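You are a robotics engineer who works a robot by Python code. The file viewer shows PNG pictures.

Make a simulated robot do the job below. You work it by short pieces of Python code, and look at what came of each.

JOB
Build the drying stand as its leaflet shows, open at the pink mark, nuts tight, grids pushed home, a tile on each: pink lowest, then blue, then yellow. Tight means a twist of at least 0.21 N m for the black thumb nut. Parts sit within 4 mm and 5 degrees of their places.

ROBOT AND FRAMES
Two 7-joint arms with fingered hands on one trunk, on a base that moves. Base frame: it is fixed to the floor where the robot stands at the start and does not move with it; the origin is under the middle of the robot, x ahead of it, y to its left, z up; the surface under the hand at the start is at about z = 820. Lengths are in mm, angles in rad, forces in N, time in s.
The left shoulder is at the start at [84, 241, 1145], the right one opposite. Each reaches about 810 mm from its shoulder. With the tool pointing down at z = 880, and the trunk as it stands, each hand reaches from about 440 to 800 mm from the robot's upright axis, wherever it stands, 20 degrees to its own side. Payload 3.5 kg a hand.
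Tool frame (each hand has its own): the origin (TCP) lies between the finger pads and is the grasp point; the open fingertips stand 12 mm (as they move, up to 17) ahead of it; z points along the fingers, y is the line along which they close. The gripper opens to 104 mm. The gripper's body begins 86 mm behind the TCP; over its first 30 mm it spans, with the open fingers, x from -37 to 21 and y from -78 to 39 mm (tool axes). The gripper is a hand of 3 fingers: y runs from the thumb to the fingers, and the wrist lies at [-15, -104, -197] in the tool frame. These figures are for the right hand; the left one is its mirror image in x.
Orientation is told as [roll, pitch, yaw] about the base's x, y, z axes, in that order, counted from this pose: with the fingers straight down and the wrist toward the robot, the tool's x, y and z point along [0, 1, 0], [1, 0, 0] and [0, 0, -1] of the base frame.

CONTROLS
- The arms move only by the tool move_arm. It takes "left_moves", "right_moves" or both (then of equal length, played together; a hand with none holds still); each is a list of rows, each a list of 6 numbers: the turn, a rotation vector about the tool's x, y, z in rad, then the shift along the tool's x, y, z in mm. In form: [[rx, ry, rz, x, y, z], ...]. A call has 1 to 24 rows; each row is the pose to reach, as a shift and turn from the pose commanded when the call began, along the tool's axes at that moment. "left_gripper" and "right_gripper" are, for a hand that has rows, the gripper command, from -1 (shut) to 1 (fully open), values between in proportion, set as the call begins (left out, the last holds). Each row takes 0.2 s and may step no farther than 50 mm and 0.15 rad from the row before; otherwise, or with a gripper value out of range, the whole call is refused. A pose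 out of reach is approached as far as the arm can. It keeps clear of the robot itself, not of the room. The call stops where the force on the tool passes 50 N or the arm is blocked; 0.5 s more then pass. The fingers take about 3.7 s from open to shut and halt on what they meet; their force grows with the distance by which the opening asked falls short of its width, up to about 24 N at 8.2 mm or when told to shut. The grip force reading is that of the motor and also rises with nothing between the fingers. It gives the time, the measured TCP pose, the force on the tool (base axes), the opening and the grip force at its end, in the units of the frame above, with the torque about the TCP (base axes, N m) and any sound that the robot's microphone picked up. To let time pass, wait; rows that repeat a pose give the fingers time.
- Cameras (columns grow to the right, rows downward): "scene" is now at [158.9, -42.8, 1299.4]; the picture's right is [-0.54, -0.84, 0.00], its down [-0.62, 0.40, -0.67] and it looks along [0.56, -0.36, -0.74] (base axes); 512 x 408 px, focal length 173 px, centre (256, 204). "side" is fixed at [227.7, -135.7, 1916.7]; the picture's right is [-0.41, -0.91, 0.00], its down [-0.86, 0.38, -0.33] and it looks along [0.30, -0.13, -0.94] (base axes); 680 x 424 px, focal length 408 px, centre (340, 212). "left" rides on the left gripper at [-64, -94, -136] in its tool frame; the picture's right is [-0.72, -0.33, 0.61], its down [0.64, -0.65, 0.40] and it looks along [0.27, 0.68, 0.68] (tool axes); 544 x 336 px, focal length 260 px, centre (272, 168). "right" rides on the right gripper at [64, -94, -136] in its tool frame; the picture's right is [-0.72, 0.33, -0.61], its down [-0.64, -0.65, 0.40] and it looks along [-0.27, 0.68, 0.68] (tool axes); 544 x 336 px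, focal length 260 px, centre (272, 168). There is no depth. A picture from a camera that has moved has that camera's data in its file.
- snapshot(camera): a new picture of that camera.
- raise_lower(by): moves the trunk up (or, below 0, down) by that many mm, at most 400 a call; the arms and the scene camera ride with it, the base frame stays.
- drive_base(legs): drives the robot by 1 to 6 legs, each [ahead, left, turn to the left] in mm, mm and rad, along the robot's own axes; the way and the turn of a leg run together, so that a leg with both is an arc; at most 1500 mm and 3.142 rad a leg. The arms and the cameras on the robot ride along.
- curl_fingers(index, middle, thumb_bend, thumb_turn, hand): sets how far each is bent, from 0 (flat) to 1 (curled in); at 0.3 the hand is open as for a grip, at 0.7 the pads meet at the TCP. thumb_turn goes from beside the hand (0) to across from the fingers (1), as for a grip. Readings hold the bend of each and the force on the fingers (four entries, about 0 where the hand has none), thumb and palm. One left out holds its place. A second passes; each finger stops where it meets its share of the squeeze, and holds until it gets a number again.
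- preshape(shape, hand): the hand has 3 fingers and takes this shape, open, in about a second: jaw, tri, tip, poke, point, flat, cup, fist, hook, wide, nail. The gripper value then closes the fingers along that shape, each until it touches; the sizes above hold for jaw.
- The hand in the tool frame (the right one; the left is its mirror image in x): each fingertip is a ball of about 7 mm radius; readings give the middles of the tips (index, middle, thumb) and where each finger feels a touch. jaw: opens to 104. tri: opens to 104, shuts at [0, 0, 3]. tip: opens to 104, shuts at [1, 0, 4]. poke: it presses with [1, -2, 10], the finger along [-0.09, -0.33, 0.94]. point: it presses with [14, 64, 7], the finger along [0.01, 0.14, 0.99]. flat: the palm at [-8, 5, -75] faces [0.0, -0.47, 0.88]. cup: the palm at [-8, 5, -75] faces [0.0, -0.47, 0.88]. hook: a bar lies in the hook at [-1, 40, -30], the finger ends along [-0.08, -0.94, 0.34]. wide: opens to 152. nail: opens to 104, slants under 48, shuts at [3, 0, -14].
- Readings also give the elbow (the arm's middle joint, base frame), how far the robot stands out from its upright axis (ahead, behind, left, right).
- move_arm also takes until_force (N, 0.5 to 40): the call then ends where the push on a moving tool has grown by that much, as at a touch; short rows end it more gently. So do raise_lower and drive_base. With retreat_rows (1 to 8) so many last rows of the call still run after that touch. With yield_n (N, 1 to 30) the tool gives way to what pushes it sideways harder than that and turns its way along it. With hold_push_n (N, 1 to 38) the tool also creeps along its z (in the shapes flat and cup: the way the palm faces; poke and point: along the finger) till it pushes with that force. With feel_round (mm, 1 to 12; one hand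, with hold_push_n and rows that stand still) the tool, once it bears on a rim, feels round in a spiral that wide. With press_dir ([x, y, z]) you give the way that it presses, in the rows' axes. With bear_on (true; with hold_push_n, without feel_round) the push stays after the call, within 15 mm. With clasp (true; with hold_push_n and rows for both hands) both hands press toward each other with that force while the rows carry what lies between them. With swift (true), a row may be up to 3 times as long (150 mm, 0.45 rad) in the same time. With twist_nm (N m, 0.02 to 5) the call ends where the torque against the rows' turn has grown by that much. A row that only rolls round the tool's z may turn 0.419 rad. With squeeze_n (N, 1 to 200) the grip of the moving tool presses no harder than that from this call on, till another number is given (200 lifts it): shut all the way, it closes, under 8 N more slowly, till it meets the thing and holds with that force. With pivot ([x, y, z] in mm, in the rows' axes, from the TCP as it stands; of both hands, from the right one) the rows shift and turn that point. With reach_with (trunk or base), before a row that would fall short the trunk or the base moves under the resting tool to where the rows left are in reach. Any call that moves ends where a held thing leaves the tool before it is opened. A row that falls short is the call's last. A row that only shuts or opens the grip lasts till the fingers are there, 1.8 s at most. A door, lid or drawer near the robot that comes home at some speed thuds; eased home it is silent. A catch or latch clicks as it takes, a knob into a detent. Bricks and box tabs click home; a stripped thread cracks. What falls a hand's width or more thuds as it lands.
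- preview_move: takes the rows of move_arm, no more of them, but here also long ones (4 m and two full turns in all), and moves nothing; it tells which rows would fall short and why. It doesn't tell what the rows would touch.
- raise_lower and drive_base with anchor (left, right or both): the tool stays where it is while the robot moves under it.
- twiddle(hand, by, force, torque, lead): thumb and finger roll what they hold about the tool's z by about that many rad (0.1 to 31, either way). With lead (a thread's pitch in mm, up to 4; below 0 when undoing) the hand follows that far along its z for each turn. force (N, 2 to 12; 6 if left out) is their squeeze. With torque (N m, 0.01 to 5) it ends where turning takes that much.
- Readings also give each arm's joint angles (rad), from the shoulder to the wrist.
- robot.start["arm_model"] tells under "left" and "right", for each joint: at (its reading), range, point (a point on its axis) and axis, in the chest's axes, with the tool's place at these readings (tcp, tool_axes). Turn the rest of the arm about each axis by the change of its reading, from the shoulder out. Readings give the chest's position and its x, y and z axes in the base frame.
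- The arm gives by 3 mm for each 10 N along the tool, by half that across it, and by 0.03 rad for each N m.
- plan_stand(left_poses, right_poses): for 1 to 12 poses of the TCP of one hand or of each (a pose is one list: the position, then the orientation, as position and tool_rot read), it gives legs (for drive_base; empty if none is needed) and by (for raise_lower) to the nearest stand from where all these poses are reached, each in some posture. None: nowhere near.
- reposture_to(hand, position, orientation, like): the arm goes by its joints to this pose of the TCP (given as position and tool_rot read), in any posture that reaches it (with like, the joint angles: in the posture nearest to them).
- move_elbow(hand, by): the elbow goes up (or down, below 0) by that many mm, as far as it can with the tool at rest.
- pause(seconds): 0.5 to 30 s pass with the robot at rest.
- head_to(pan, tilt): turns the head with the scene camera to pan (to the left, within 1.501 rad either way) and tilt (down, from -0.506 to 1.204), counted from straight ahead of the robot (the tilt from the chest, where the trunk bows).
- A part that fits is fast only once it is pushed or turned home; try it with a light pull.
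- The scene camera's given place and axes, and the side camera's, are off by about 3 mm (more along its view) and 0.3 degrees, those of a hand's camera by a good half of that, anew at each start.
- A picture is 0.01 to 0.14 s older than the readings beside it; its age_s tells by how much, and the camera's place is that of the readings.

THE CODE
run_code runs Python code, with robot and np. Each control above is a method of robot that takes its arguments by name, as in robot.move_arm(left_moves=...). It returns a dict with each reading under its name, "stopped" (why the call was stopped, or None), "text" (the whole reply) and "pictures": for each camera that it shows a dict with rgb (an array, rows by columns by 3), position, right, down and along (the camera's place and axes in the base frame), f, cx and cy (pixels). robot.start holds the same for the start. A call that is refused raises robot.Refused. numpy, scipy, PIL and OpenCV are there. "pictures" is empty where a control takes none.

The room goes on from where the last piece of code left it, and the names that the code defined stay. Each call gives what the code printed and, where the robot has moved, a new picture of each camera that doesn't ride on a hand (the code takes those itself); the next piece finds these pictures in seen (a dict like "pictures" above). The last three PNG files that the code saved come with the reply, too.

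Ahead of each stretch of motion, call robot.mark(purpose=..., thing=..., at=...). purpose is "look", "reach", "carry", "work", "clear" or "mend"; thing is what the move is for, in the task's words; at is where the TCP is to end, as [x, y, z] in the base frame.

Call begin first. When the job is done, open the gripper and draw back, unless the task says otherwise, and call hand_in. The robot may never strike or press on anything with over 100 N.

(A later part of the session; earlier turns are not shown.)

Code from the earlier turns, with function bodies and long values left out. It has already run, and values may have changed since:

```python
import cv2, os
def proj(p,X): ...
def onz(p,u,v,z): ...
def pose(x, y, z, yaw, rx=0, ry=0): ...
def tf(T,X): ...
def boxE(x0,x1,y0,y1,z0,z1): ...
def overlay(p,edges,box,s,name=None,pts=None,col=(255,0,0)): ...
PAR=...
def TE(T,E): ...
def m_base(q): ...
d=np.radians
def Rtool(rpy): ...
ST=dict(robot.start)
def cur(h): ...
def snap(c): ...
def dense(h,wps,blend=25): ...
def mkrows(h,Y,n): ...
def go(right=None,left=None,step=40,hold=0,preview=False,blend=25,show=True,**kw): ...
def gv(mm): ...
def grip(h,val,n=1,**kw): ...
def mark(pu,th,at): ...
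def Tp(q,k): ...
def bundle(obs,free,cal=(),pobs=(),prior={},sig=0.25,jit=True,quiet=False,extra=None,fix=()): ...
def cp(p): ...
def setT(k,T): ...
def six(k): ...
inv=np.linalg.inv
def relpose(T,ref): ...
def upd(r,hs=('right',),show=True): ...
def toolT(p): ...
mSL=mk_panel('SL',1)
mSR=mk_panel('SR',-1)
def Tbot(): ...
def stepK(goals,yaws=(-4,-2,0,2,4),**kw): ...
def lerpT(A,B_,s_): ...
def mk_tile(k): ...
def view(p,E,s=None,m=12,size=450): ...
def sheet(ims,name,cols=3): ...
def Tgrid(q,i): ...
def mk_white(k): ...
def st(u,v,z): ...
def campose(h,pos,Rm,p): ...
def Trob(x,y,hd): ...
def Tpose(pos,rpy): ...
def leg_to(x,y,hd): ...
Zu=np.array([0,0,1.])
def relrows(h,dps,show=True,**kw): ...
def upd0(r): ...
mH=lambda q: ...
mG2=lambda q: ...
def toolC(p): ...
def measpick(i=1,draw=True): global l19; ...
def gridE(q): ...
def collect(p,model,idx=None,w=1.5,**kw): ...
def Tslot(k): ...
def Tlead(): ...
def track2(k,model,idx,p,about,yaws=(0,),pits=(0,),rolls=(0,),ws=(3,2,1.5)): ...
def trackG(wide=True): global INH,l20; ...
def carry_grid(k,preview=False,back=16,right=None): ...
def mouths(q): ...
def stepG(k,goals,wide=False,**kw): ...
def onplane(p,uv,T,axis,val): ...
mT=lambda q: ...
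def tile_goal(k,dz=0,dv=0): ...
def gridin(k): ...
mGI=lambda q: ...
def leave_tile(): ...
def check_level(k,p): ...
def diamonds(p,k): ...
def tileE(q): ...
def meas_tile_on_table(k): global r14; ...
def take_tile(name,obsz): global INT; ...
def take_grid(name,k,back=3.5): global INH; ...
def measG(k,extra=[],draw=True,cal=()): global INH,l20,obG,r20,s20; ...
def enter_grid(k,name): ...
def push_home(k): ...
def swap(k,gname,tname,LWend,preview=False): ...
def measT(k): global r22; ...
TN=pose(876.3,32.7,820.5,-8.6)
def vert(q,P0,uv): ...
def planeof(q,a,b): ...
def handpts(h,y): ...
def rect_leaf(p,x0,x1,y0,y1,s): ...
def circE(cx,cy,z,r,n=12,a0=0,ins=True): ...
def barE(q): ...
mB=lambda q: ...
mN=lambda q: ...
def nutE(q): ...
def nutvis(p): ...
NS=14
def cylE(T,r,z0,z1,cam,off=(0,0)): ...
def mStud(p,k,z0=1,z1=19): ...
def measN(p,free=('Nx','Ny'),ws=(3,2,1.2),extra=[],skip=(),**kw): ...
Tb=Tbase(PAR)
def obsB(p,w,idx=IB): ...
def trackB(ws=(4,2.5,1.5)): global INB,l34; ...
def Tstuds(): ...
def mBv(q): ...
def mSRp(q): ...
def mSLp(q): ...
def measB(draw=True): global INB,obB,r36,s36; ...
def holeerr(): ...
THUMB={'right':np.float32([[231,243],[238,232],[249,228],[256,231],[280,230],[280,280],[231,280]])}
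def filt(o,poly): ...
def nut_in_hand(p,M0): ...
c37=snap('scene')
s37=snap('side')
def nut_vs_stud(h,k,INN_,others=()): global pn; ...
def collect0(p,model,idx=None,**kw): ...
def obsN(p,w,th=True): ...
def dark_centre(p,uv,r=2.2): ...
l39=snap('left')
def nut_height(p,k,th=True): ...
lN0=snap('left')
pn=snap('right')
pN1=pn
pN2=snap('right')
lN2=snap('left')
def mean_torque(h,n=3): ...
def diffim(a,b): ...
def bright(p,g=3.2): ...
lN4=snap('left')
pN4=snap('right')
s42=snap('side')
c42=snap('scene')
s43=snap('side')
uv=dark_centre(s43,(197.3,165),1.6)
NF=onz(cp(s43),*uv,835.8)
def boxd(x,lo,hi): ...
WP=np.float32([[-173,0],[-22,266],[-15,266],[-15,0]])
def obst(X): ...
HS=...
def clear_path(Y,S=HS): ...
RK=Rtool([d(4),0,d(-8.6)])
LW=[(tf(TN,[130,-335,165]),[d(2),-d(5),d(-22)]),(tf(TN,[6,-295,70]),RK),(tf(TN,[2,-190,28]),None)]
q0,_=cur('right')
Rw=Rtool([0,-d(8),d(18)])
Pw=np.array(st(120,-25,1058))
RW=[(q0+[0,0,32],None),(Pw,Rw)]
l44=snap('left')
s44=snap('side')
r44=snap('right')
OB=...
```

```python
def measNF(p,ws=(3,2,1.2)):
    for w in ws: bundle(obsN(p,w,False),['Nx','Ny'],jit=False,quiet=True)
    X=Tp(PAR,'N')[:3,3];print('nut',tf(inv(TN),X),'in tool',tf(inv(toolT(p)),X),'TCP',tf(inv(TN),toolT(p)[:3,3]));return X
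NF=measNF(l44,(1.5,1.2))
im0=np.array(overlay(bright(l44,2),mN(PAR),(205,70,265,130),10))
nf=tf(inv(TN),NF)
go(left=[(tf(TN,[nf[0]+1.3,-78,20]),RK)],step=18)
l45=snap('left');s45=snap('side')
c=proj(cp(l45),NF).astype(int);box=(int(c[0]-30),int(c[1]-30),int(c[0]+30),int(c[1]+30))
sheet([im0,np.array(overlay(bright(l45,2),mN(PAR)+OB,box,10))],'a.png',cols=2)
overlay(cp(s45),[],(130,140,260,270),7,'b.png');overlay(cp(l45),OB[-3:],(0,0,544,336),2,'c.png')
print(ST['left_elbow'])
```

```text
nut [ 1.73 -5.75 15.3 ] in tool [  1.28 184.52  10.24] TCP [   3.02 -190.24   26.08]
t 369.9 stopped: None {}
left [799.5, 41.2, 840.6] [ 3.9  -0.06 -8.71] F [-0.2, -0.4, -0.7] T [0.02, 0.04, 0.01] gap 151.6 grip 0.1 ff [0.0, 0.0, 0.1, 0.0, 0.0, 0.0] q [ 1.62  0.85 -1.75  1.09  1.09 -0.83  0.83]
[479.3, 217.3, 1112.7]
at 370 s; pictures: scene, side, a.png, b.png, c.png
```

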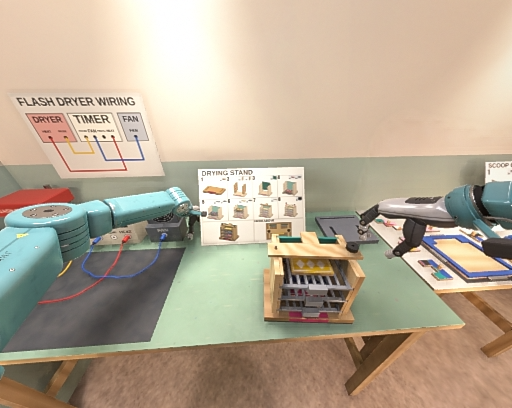

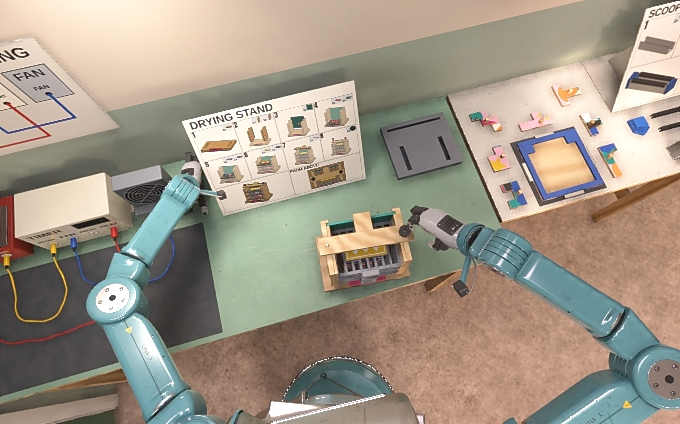

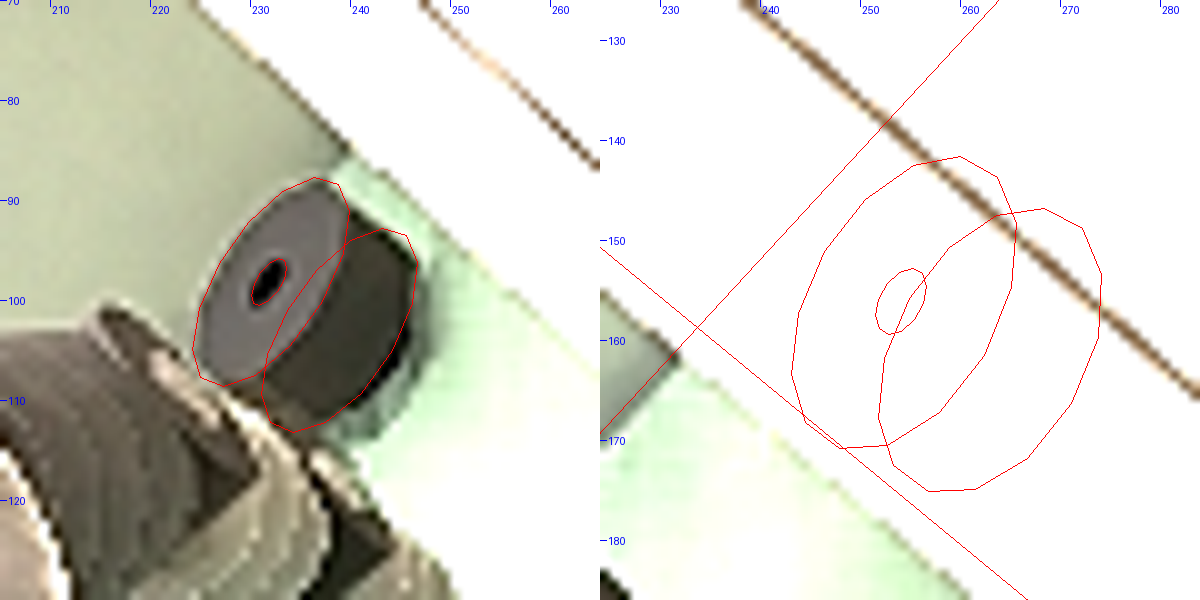

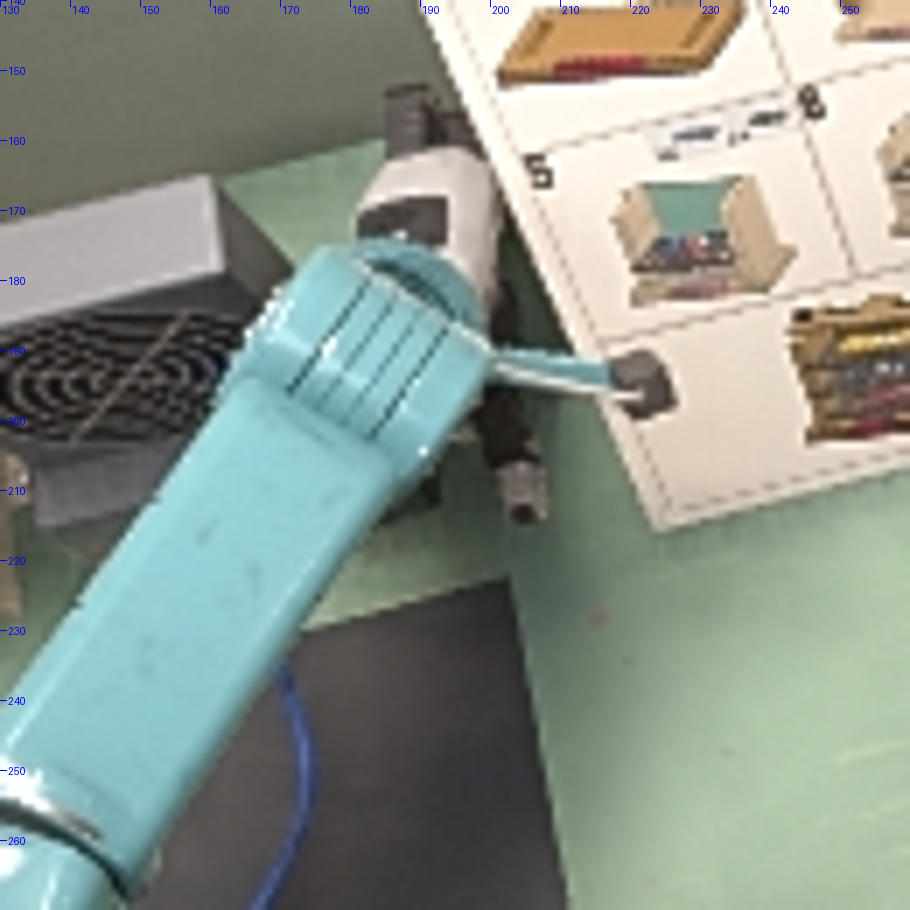

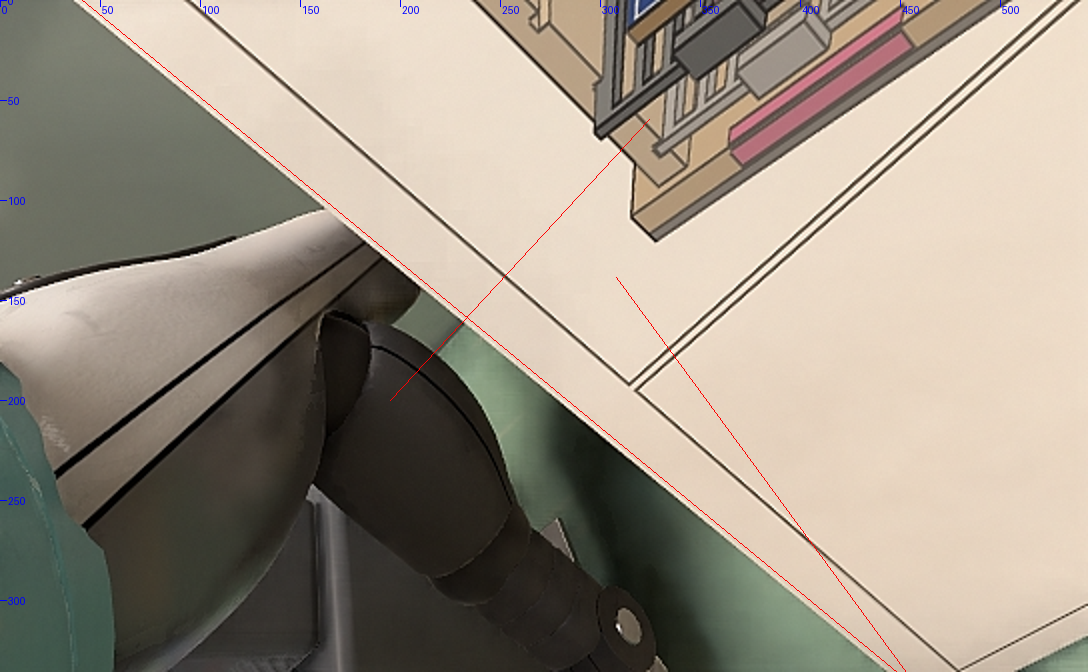

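```python
pc=tf(inv(TN),(np.array(ST['left_position'])+toolT(l45)[:3,3])/2);print(pc)
W=[[3,-72,19.5],[3,-66.5,18],[3,-64,13],[3,-64,7],[3,-64,1],[3,-64,-4]]
r=relrows('left',[TN[:3,:3]@(np.array(w_)-pc) for w_ in W],until_force=2)
print(tf(inv(TN),ST['left_position']))
s46=snap('side');c46=snap('scene')
sheet([np.array(overlay(cp(s46),[],(150,140,240,230),7)),np.array(overlay(cp(c46),[],(140,170,230,260),7))],'a.png',cols=2)
```

```text
[  4.01 -77.83  19.8 ]
t 371.8 stopped: None {}
left [813.2, 40.3, 816.9] [ 3.9  -0.11 -8.71] F [-0.1, -0.5, -0.2] T [-0.05, 0.03, -0.01] gap 151.6 grip 0.2 ff [0.1, 0.0, 0.0, 0.0, 0.0, 0.0] q [ 1.56  0.77 -1.73  0.92  1.13 -0.76  0.76]
[  1.92 -63.53  -3.6 ]
at 372 s; pictures: scene, side, a.png
```

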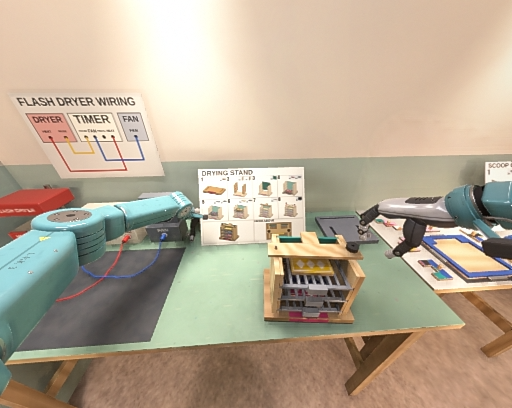

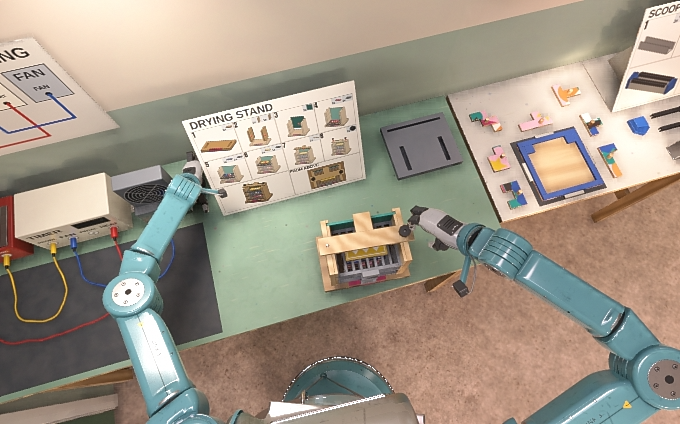

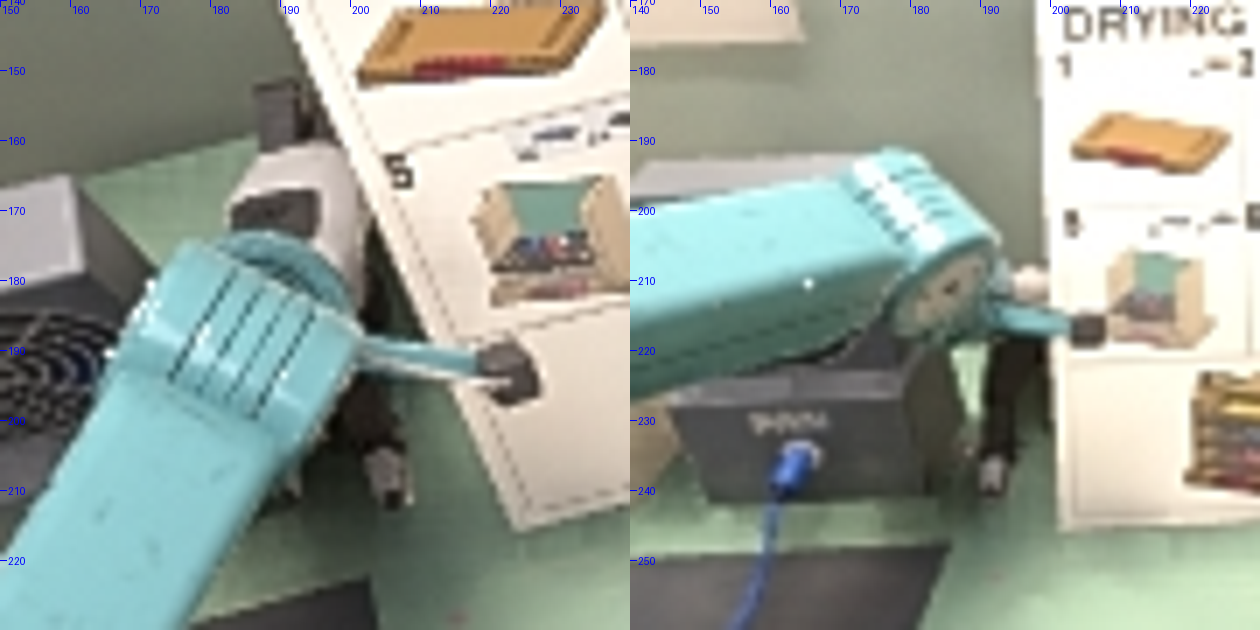

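```python
mark('work','black thumb nut',tf(TN,[6,-244,-4]))
ys=np.cumsum([2.5,3.5,6,10,14,16,16,16,16,16,16,16,14,10,6,2])
r=relrows('left',[TN[:3,:3]@np.array([0.5+2.5*min(1,y/80),-y,0.3]) for y in ys])
l47=snap('left');setT('N',pose(*tf(toolT(l47),[2,64,-19])[:2],835.4,0))
overlay(cp(l47),mN(PAR),(150,60,400,310),4,'a.png')
print(tf(inv(TN),ST['left_position']))
```

```text
t 375.3 stopped: None {}
left [635.2, 63.7, 815.8] [ 4.13 -0.23 -8.59] F [0.3, -0.3, -0.2] T [-0.03, 0.01, -0.04] gap 151.6 grip 0.1 ff [0.1, 0.0, 0.0, 0.0, 0.0, 0.0] q [ 1.57  1.23 -1.83  1.95  0.64 -1.07  1.4 ]
[   5.4  -243.02   -4.7 ]
at 375 s; pictures: scene, side, a.png
```

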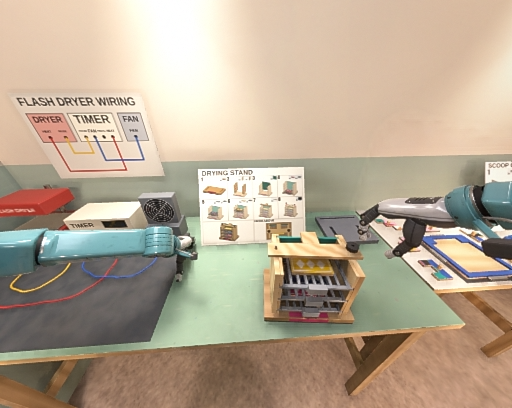

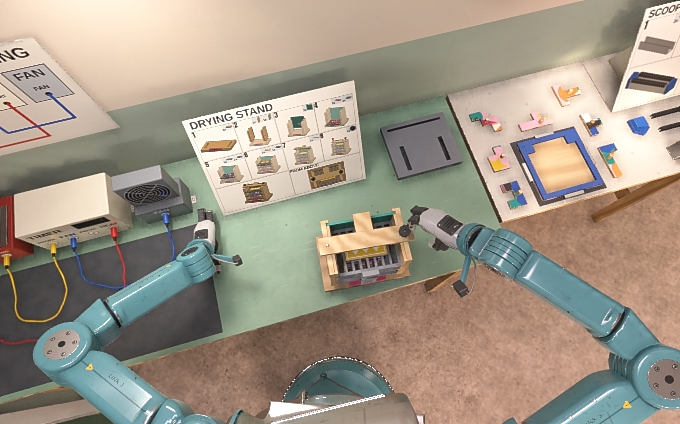

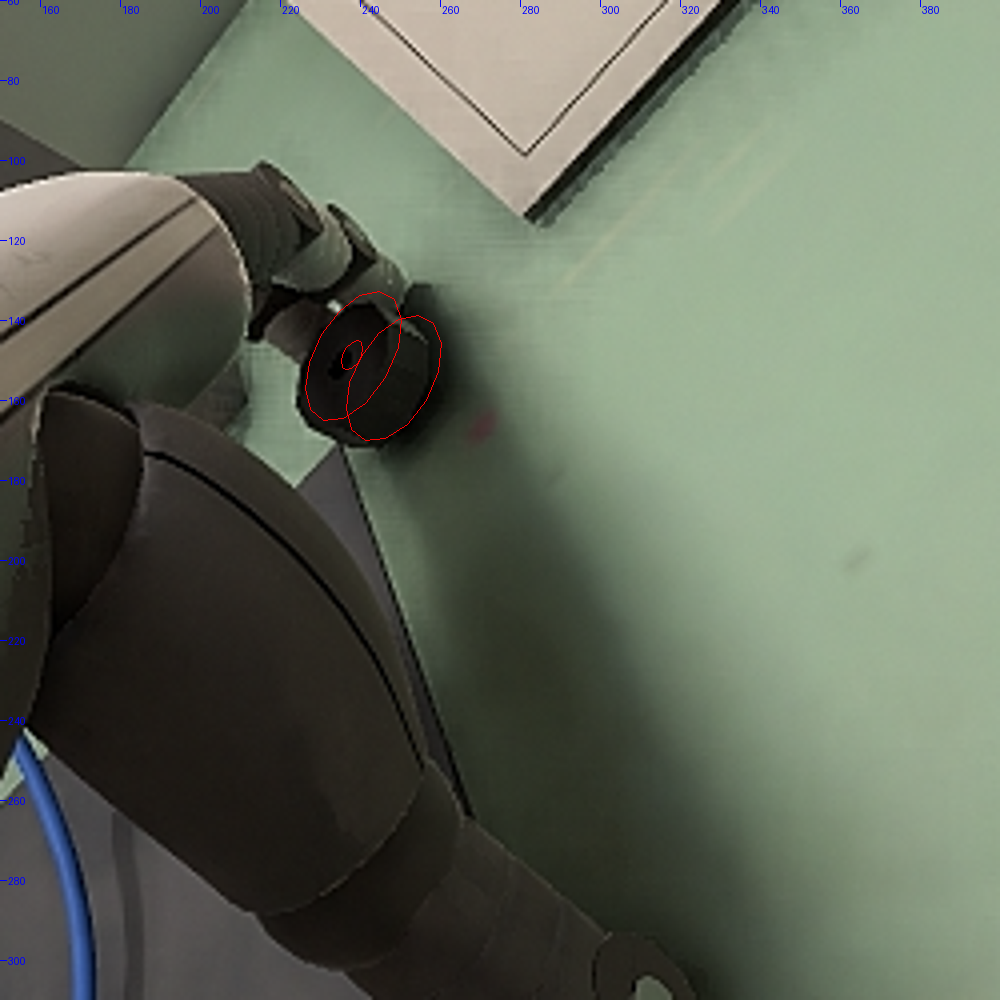

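```python
uv=dark_centre(l47,(235,150.5),3.5);X=onz(cp(l47),*uv,835.4);setT('N',pose(*X,0));print(uv,tf(inv(TN),X))
RP_=Rtool([0,0,d(-8.6)]);p0,_=cur('left')
mark('reach','black thumb nut',X-[0,0,1.6])
LW=[(p0+TN[:3,:3]@[0,14,6],None),(X+[0,0,22],RP_)];print(clear_path(dense('left',LW,8)[::3]))
go(left=LW,blend=8,step=20)
upd(robot.preshape(shape='tip',hand='left'),('left',));print(ST['left_fingertips'])
l48=snap('left');X=measNF(l48,(2.5,1.5,1.2))
overlay(bright(l48,1.8),mN(PAR),(250,180,350,280),8,'a.png')
```

```text
[235.01 151.32] [   1.94 -178.91   14.9 ]
{'wedge': (20, 2), 'fanbase': (16, 3), 'fan': (20, 3), 'wall': (124, 1), 'stand': (172, 12)}
t 376.8 stopped: None {}
left [699.2, 57.1, 857.3] [ 0.23 -0.06 -8.77] F [-0.4, -0.2, -0.1] T [-0.01, -0.01, -0.02] gap 151.6 grip 0.0 ff [0.1, 0.1, 0.1, 0.0, 0.0, 0.1] q [ 1.65  1.18 -1.75  1.71  0.88 -0.97  1.16]
t 377.7 stopped: None {}
left [699.0, 57.3, 857.3] [ 0.23 -0.11 -8.71] F [-0.7, 0.4, 0.5] T [-0.05, 0.03, -0.02] gap 94.1 grip 0.1 ff [0.1, 0.1, 0.0, 0.0, 0.1, 0.0] q [ 1.65  1.18 -1.75  1.72  0.88 -0.97  1.16]
[[-1.1, 56.2, 2.7], [8.8, -2.5, -44.1], [-0.4, -59.8, 1.6]]
nut [   1.19 -178.7    14.9 ] in tool [ 1.22  1.49 23.35] TCP [   2.53 -180.21   38.24]
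at 378 s; pictures: scene, side, a.png
```

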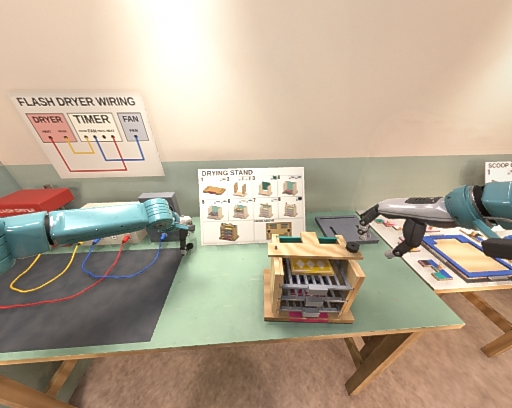

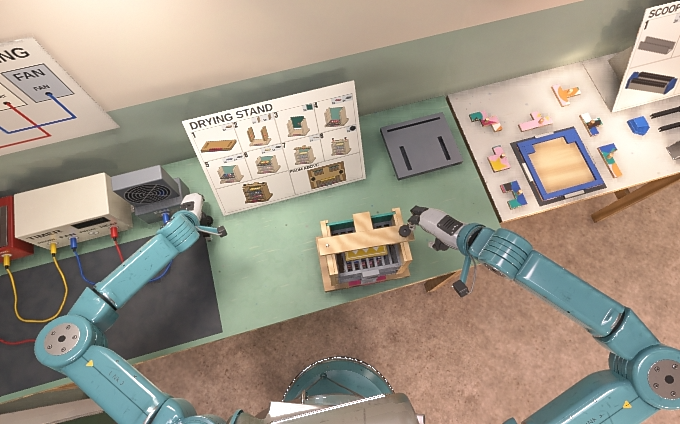

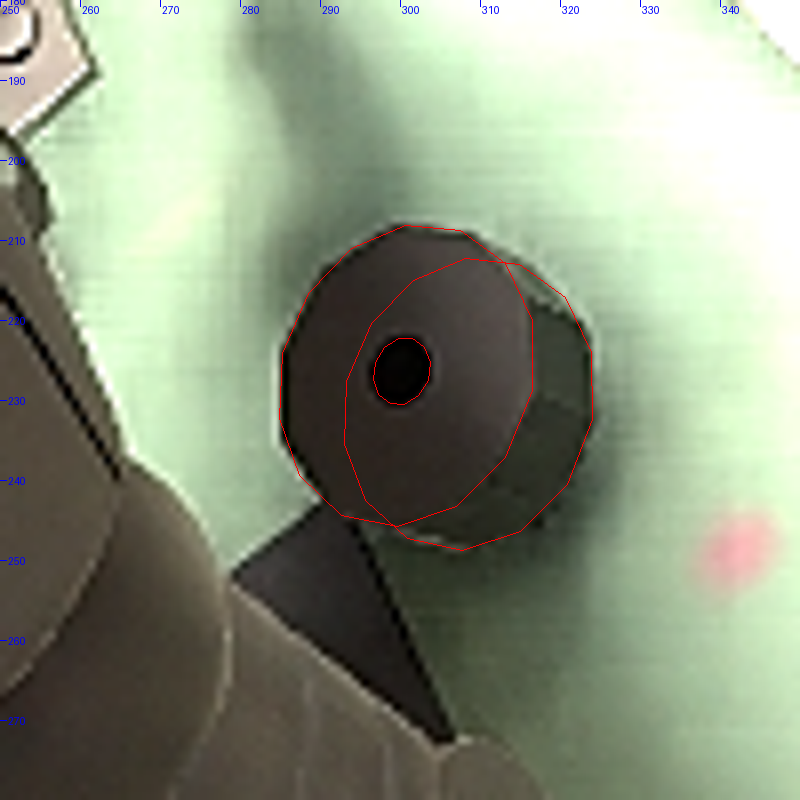

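```python
p0,Rc=cur('left');dp=Rc@(np.array([.8,.85,22.3])-[-.3,-.7,-1.6]);lat=np.r_[dp[:2],0];print(dp)
relrows('left',[lat*min(1,f_*2)+dp[2]*Zu*f_ for f_ in(.08,.2,.33,.47,.6,.73,.85,.94,1)],left_gripper=gv(39))
l49=snap('left')
for w in(3,2,1.2): bundle(obsN(l49,w),['Nx','Ny'],jit=False,quiet=True)
M=inv(toolT(l49))@Tp(PAR,'N');x=M[:3,3].copy();cam=np.array([-64,-94,-136.]);zz=(x[2]+2*-1.6)/3;x=cam+(x-cam)*(zz+136)/(x[2]+136);print(M[:3,3],x,ST['left_fingertips'])
e=x-[-.3,-.7,-1.6]
if np.abs(e).max()<2.5:
    upd(robot.move_arm(left_moves=[[0,0,0,float(e[0]*.7),float(e[1]*.7),0]]*3,left_gripper=-1,squeeze_n=6),('left',));print(ST['left_fingertips'])
    l50=snap('left');M[:3,3]=[-.3,-.7,zz];INL=nut_in_hand(l50,M)
    overlay(bright(l50,1.8),mN(PAR),(235,175,335,275),8,'a.png')
```

```text
[  1.76   0.94 -23.89]
t 380.3 stopped: None {}
left [700.3, 58.4, 835.2] [ 0.23 -0.11 -8.71] F [-0.2, 0.5, 0.3] T [0.02, 0.04, 0.01] gap 39.6 grip 0.0 ff [0.1, 0.1, 0.0, 0.1, 0.0, 0.0] q [ 1.6   1.16 -1.75  1.68  0.84 -0.92  1.19]
[-0.27 -0.48 -0.91] [-0.49 -0.8  -1.37] [[0.3, 27.4, 3.6], [9.2, -3.8, -47.1], [0.4, -28.0, 2.7]]
t 382.1 stopped: None {'left_mean force': [-0.11, -0.18, 0.24], 'left_touch': [[-0.6, 12.0, 4.2], None, [1.6, -15.0, 2.8]], 'right_mean force': [0.36, 0.14, -0.07]}
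left [700.3, 58.6, 835.0] [ 0.23 -0.11 -8.71] F [-0.7, -0.8, -0.6] T [0.01, 0.02, -0.01] gap 23.3 grip 5.7 ff [5.4, 0.0, 0.0, 0.0, 5.3, 0.0] q [ 1.6   1.16 -1.75  1.68  0.84 -0.92  1.19]
[[-0.6, 17.3, 4.0], [7.5, -3.4, -54.1], [-0.1, -20.2, 2.6]]
nut in hand [-0.46 -0.15 -1.55] axis [-0.25  0.1 ]
at 382 s; pictures: scene, side, a.png
```

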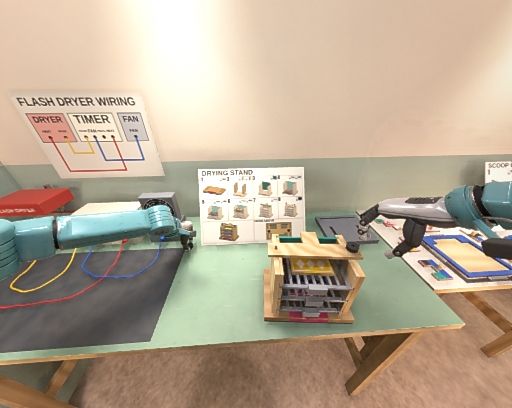

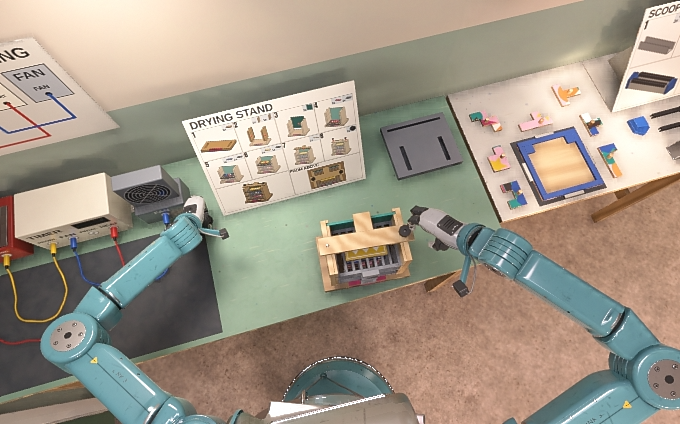

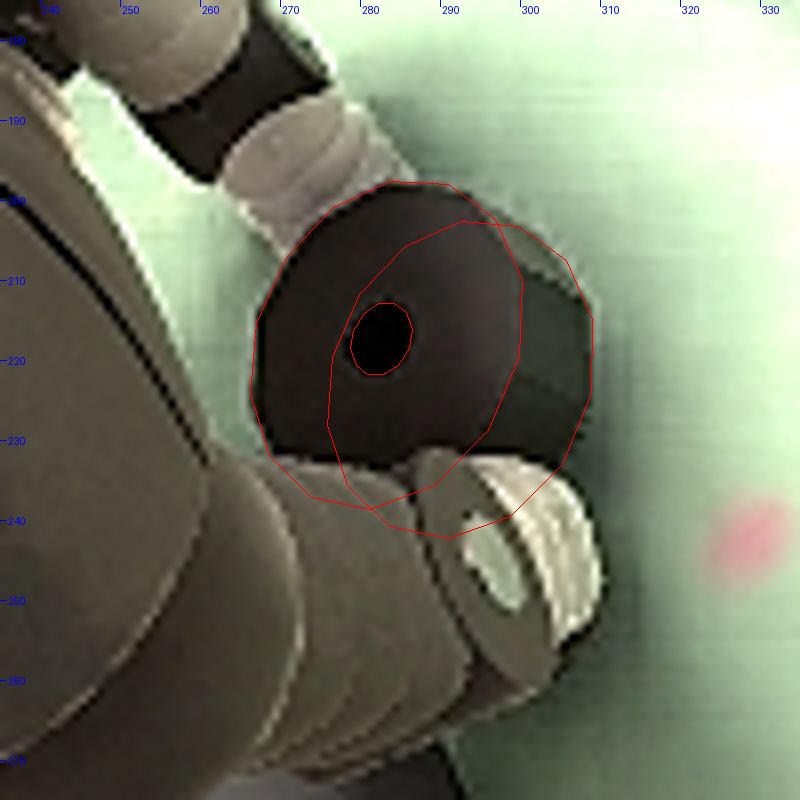

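```python
for w in(2.5,1.5,1.1):
    ob=[collect(lN4,mB,[0,2,3,4,5,6,7,8],w=w),collect(lN4,mStud(lN4,'SL',9.5,18),[0,1],w=min(w,2),chunk=4,trim=.5),collect(lN4,mSLp,[0,2,3,4],w=w),collect(lN4,m_base,[2,3],w=w),collect(lN4,mSL,[4,5],w=w),
        collect(r44,mB,[0,2,3,4,5,6,7,8],w=w),collect(r44,mStud(r44,'SL',9.5,18),[0,1],w=min(w,1.5),chunk=4,trim=.5),collect(r44,mSLp,[0,4],w=w),collect(r44,mSL,[4,5],w=w),collect(r44,mSRp,[0,1,4],w=w),collect(r44,mSR,[4,5],w=w),collect(r44,m_base,[0,1],w=w),collect(s44,mB,[0,1,2,3,4,5,6,7],w=1.3),collect(s44,m_base,[0,3],w=1.3)]
    fr=['Bx','By','Bz','Byaw','SLx','SLy','SLyaw','SLry','SRx','SRy','SRyaw','SRry']
    bundle(ob,fr,prior={k:(PAR[k],1) for k in fr},quiet=w>1.2)
for k in('SL','SR','B'): print(k,relpose(Tp(PAR,k),Tb))
PS1={k:PAR[k] for k in six('SL')+six('SR')}
SLt=tf(Tp(PAR,'SL'),[0,0,19.8]);print('stud in bar',tf(inv(Tp(PAR,'B')),SLt))
p0,_=cur('left');Rn=Rtool([0,0,d(-32)])
LW=[(p0+TN[:3,:3]@[1,-8,22],None),(tf(TN,[20,-260,100]),[0,0,d(-12)]),(st(-190,30,1050),[0,0,d(-27)]),(SLt+[0,0,38],Rn),(SLt+[0,0,20],None)]
HT=[((0,18,4),8),((0,50,-35),12),((0,-19,3),9),((0,-45,-45),22)]+HS[6:]
Y=dense('left',LW,12);print(clear_path(Y[:-110:4],HT))
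pv=robot.preview_move(left_moves=mkrows('left',Y,22))['text'];print(pv.split('\n')[0])
if pv.startswith('every'):
    mark('carry','black thumb nut',SLt+[0,0,7])
    go(left=LW,blend=12,step=26)
    r51=snap('right');e,M=nut_vs_stud('left','SL',INL);nut_in_hand(pn,INL);setT('N',toolC(pn)@M)
    sheet([np.array(overlay(cp(pn),mN(PAR)+mB(PAR)+mStud(pn,'SL',8,19)(PAR),(259,190,329,260),9)),np.array(overlay(cp(r51),mB(PAR)[:10]+mN(PAR)+mStud(r51,'SL',8,19)(PAR),(120,-5,190,65),9))],'a.png',cols=2)
```

```text
Bx=429.29±0.15  By=-292.83±0.14  Bz=1010.62±0.16  Byaw=-14.32±0.07  SLx=450.81±0.15  SLy=-204.71±0.16  SLyaw=-13.38±0.10  SLry=0.15±0.11  SRx=408.19±0.21  SRy=-378.66±0.32  SRyaw=-13.43±0.34  SRry=0.06±0.12 | med 0.31 max 2.4
SL (array([-89.59,   0.37, 160.29]), array([0.13, 0.15, 0.23]))
SR (array([ 89.5 ,  -0.13, 160.33]), array([0.03, 0.06, 0.18]))
B (array([  1.11,   0.18, 169.34]), array([ 0.  ,  0.  , -0.71]))
stud in bar [-90.65  -0.98  10.76]
{'wedge': (30, 1), 'fanbase': (23, 4), 'fan': (35, 4), 'wall': (151, 1), 'stand': (60, 0)}
every row is in reach
t 386.7 stopped: None {'left_touch': [[-1.4, 11.9, 4.9], None, [1.1, -15.0, 3.1]]}
left [451.6, -204.8, 1041.5] [ -0.11  -0.11 -31.91] F [0.2, 0.8, -0.9] T [0.02, 0.0, -0.02] gap 23.2 grip 5.6 ff [5.3, 0.1, 0.0, 0.0, 5.3, 0.1] q [ 2.    0.52 -1.53  2.09  1.2  -1.57  1.51]
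nut in hand [-0.29 -0.03 -1.55] collar - stud tip [ 0.8  -0.03  5.46] stud in bar [-90.14  -0.95  11.2 ] J [ 0.48  0.32  1.44 -0.03 -0.01  0.01] Bz 1010.240826321086
nut in hand [-0.61 -0.35 -1.44] axis [-0.77  1.28]
at 387 s; pictures: scene, side, a.png
```

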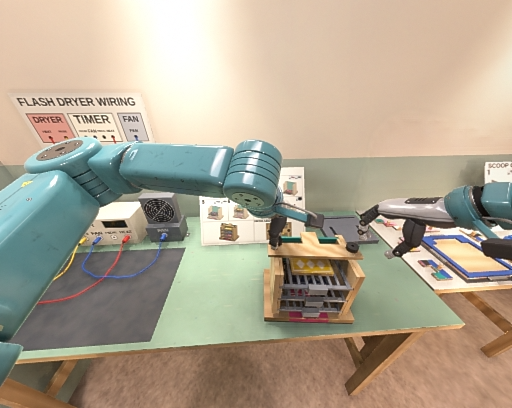

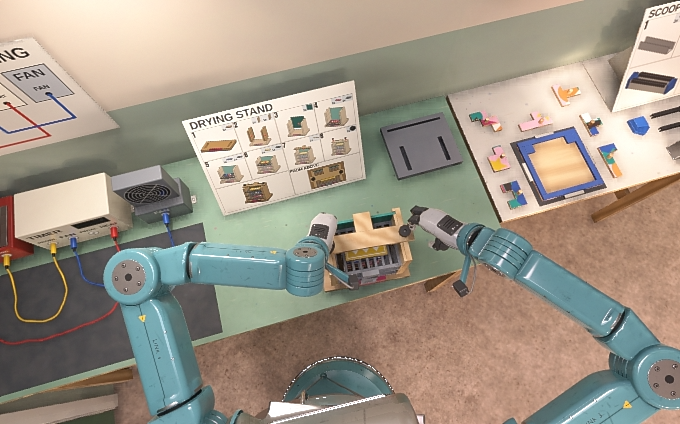

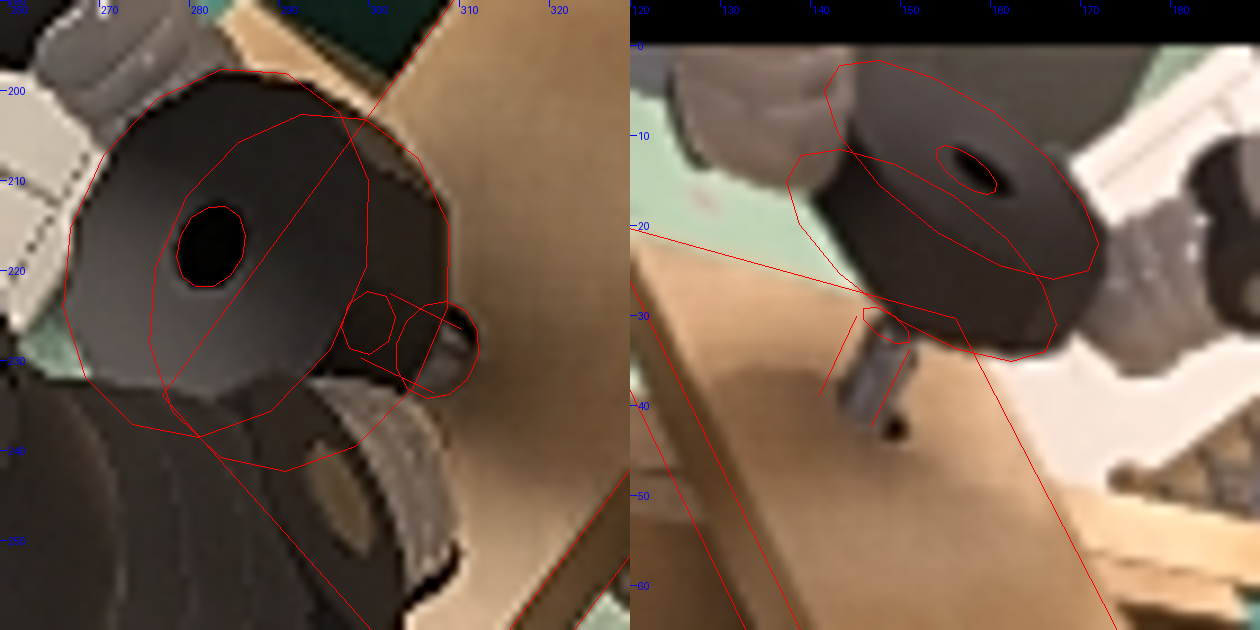

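```python
def nutL():
    global pn,r51
    pn=snap('left');r51=snap('right');setT('N',toolT(pn)@INL)
    for w in(2.5,1.5,1.1):
        ob=[filt(o,THUMB['left']) for o in (collect(pn,mB,[0,2,3,4,6,7,8],w=w),collect(pn,mSLp,[0,4],w=w))]
        ob+=[collect(r51,mB,[0,2,3,5,6,7,8],w=w),collect(r51,mSLp,[0,4],w=w),collect(r51,mSL,[4,5],w=w),collect(r51,m_base,[0,1],w=w)]
        if PAR['Nz']>1038: ob+=[collect(r51,mStud(r51,'SL',9.5,17),[0,1],w=min(w,1.5),chunk=4,trim=.5)]
        ob+=obsN(pn,w)+obsN(r51,w,False)[1:]+[collect0(r51,mN,range(NS),w=min(w,1.5),trim=.5,chunk=4)]
        bundle(ob,['Nx','Ny','Nz','SLx','SLy'],prior={k:(PS1[k],.25) for k in('SLx','SLy')},quiet=True)
    tip=tf(Tp(PAR,'SL'),[0,0,20]);tip[2]=PAR['Bz']+11.2;e=tf(Tp(PAR,'N'),[0,0,-15])-tip
    print('collar - tip',e,'top over bar',round(PAR['Nz']-PAR['Bz'],2),'in tool',tf(inv(toolC(pn)),Tp(PAR,'N')[:3,3]))
    sheet([np.array(overlay(cp(pn),mN(PAR)+mB(PAR),(259,190,329,260),9)),np.array(overlay(cp(r51),mB(PAR)[:10]+mN(PAR)+mStud(r51,'SL',8,19)(PAR),(120,-5,190,65),9))],'a.png',cols=2)
    return e
e=nutL()
if np.linalg.norm(e[:2])<1.6:
    lat=np.r_[-e[:2],0]
    r=relrows('left',[lat-Zu*(e[2]+z) for z in(-2.5,-1,0.5,2,4,5.5,6.5,7.5,8.5,9.5)],until_force=1.5)
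    e=nutL()
```

```text
collar - tip [ 0.47 -0.08  5.97] top over bar 32.17 in tool [-0.49 -0.23 -1.78]
t 389.0 stopped: stopped in row 9 (left hand): the force on the tool changed by as much as was asked; the commanded pose now lies on the row's line, as far along as the tool got {'left_touch': [[-1.3, 13.2, 4.2], None, [-0.2, -14.6, 3.5]]}
left [451.0, -203.4, 1028.5] [ -0.06  -0.23 -31.97] F [0.4, 0.2, 0.8] T [-0.02, 0.0, -0.06] gap 23.3 grip 5.9 ff [5.9, 0.1, 0.1, 0.0, 5.4, 0.0] q [ 1.98  0.52 -1.54  2.11  1.17 -1.56  1.52]
collar - tip [ 0.11  0.24 -5.98] top over bar 20.22 in tool [-0.73 -0.22 -2.19]
at 389 s; pictures: scene, side, a.png
```

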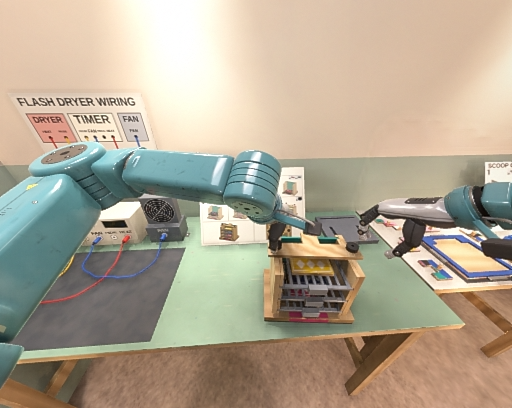

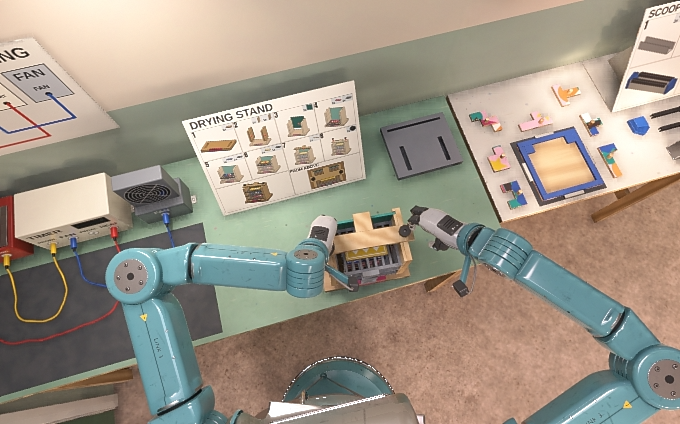

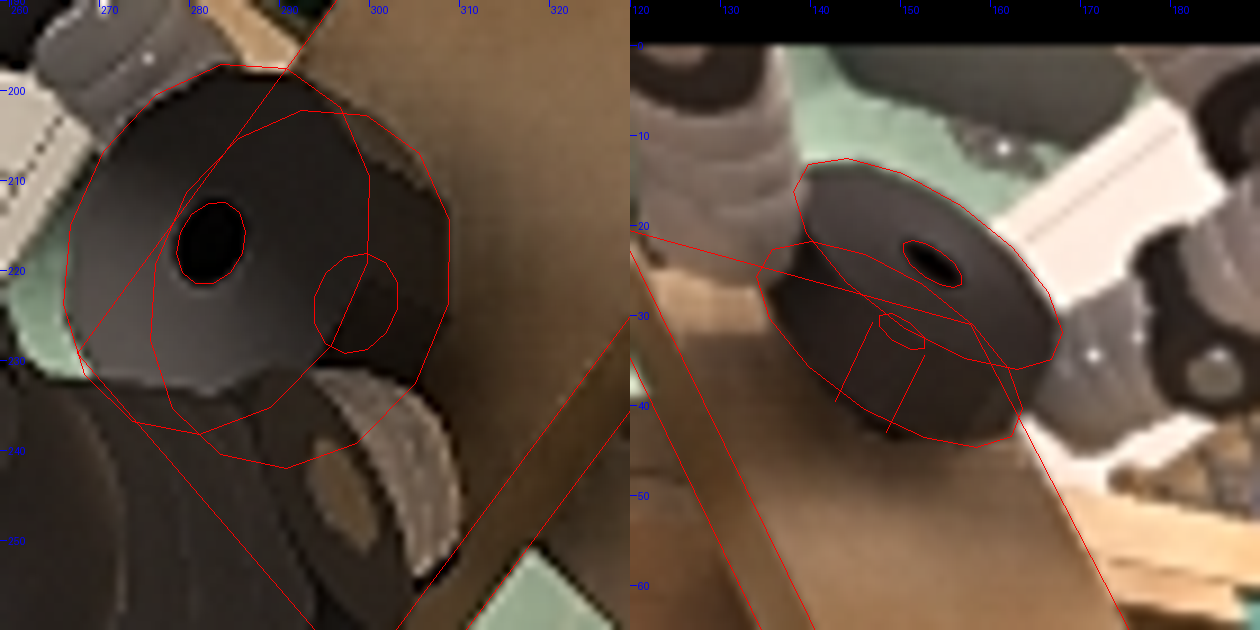

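```python
mark('work','black thumb nut',np.array(ST['left_position'])-[0,0,4])
r=upd(robot.twiddle(hand='left',by=31,force=6,torque=0.08,lead=1.0),('left',));print(ST['left_fingertips'])
e=nutL()
sheet([np.array(overlay(q_,[],(0,0,280,336),2.4)) for q_ in(cp(r51),diffim(r44,r51))],'b.png',cols=2)
```

```text
t 442.5 stopped: the twist at the wrist rose to the torque asked for {'fingers rolled': 17.837, 'strokes': 27}
left [451.5, -204.5, 1026.2] [ -0.17  -0.17 -32.03] F [0.0, 0.2, 0.3] T [-0.02, 0.03, -0.01] gap 27.1 grip 0.1 ff [0.0, 0.1, 0.0, 0.1, 0.0, 0.0] q [ 1.98  0.52 -1.54  2.11  1.17 -1.56  1.52]
[[-8.9, 20.3, 3.6], [8.0, -2.8, -51.4], [8.7, -21.4, 2.7]]
collar - tip [  0.13   0.32 -10.1 ] top over bar 16.1 in tool [ 0.61 -0.21 -0.01]
at 443 s; pictures: scene, side, a.png, b.png
```

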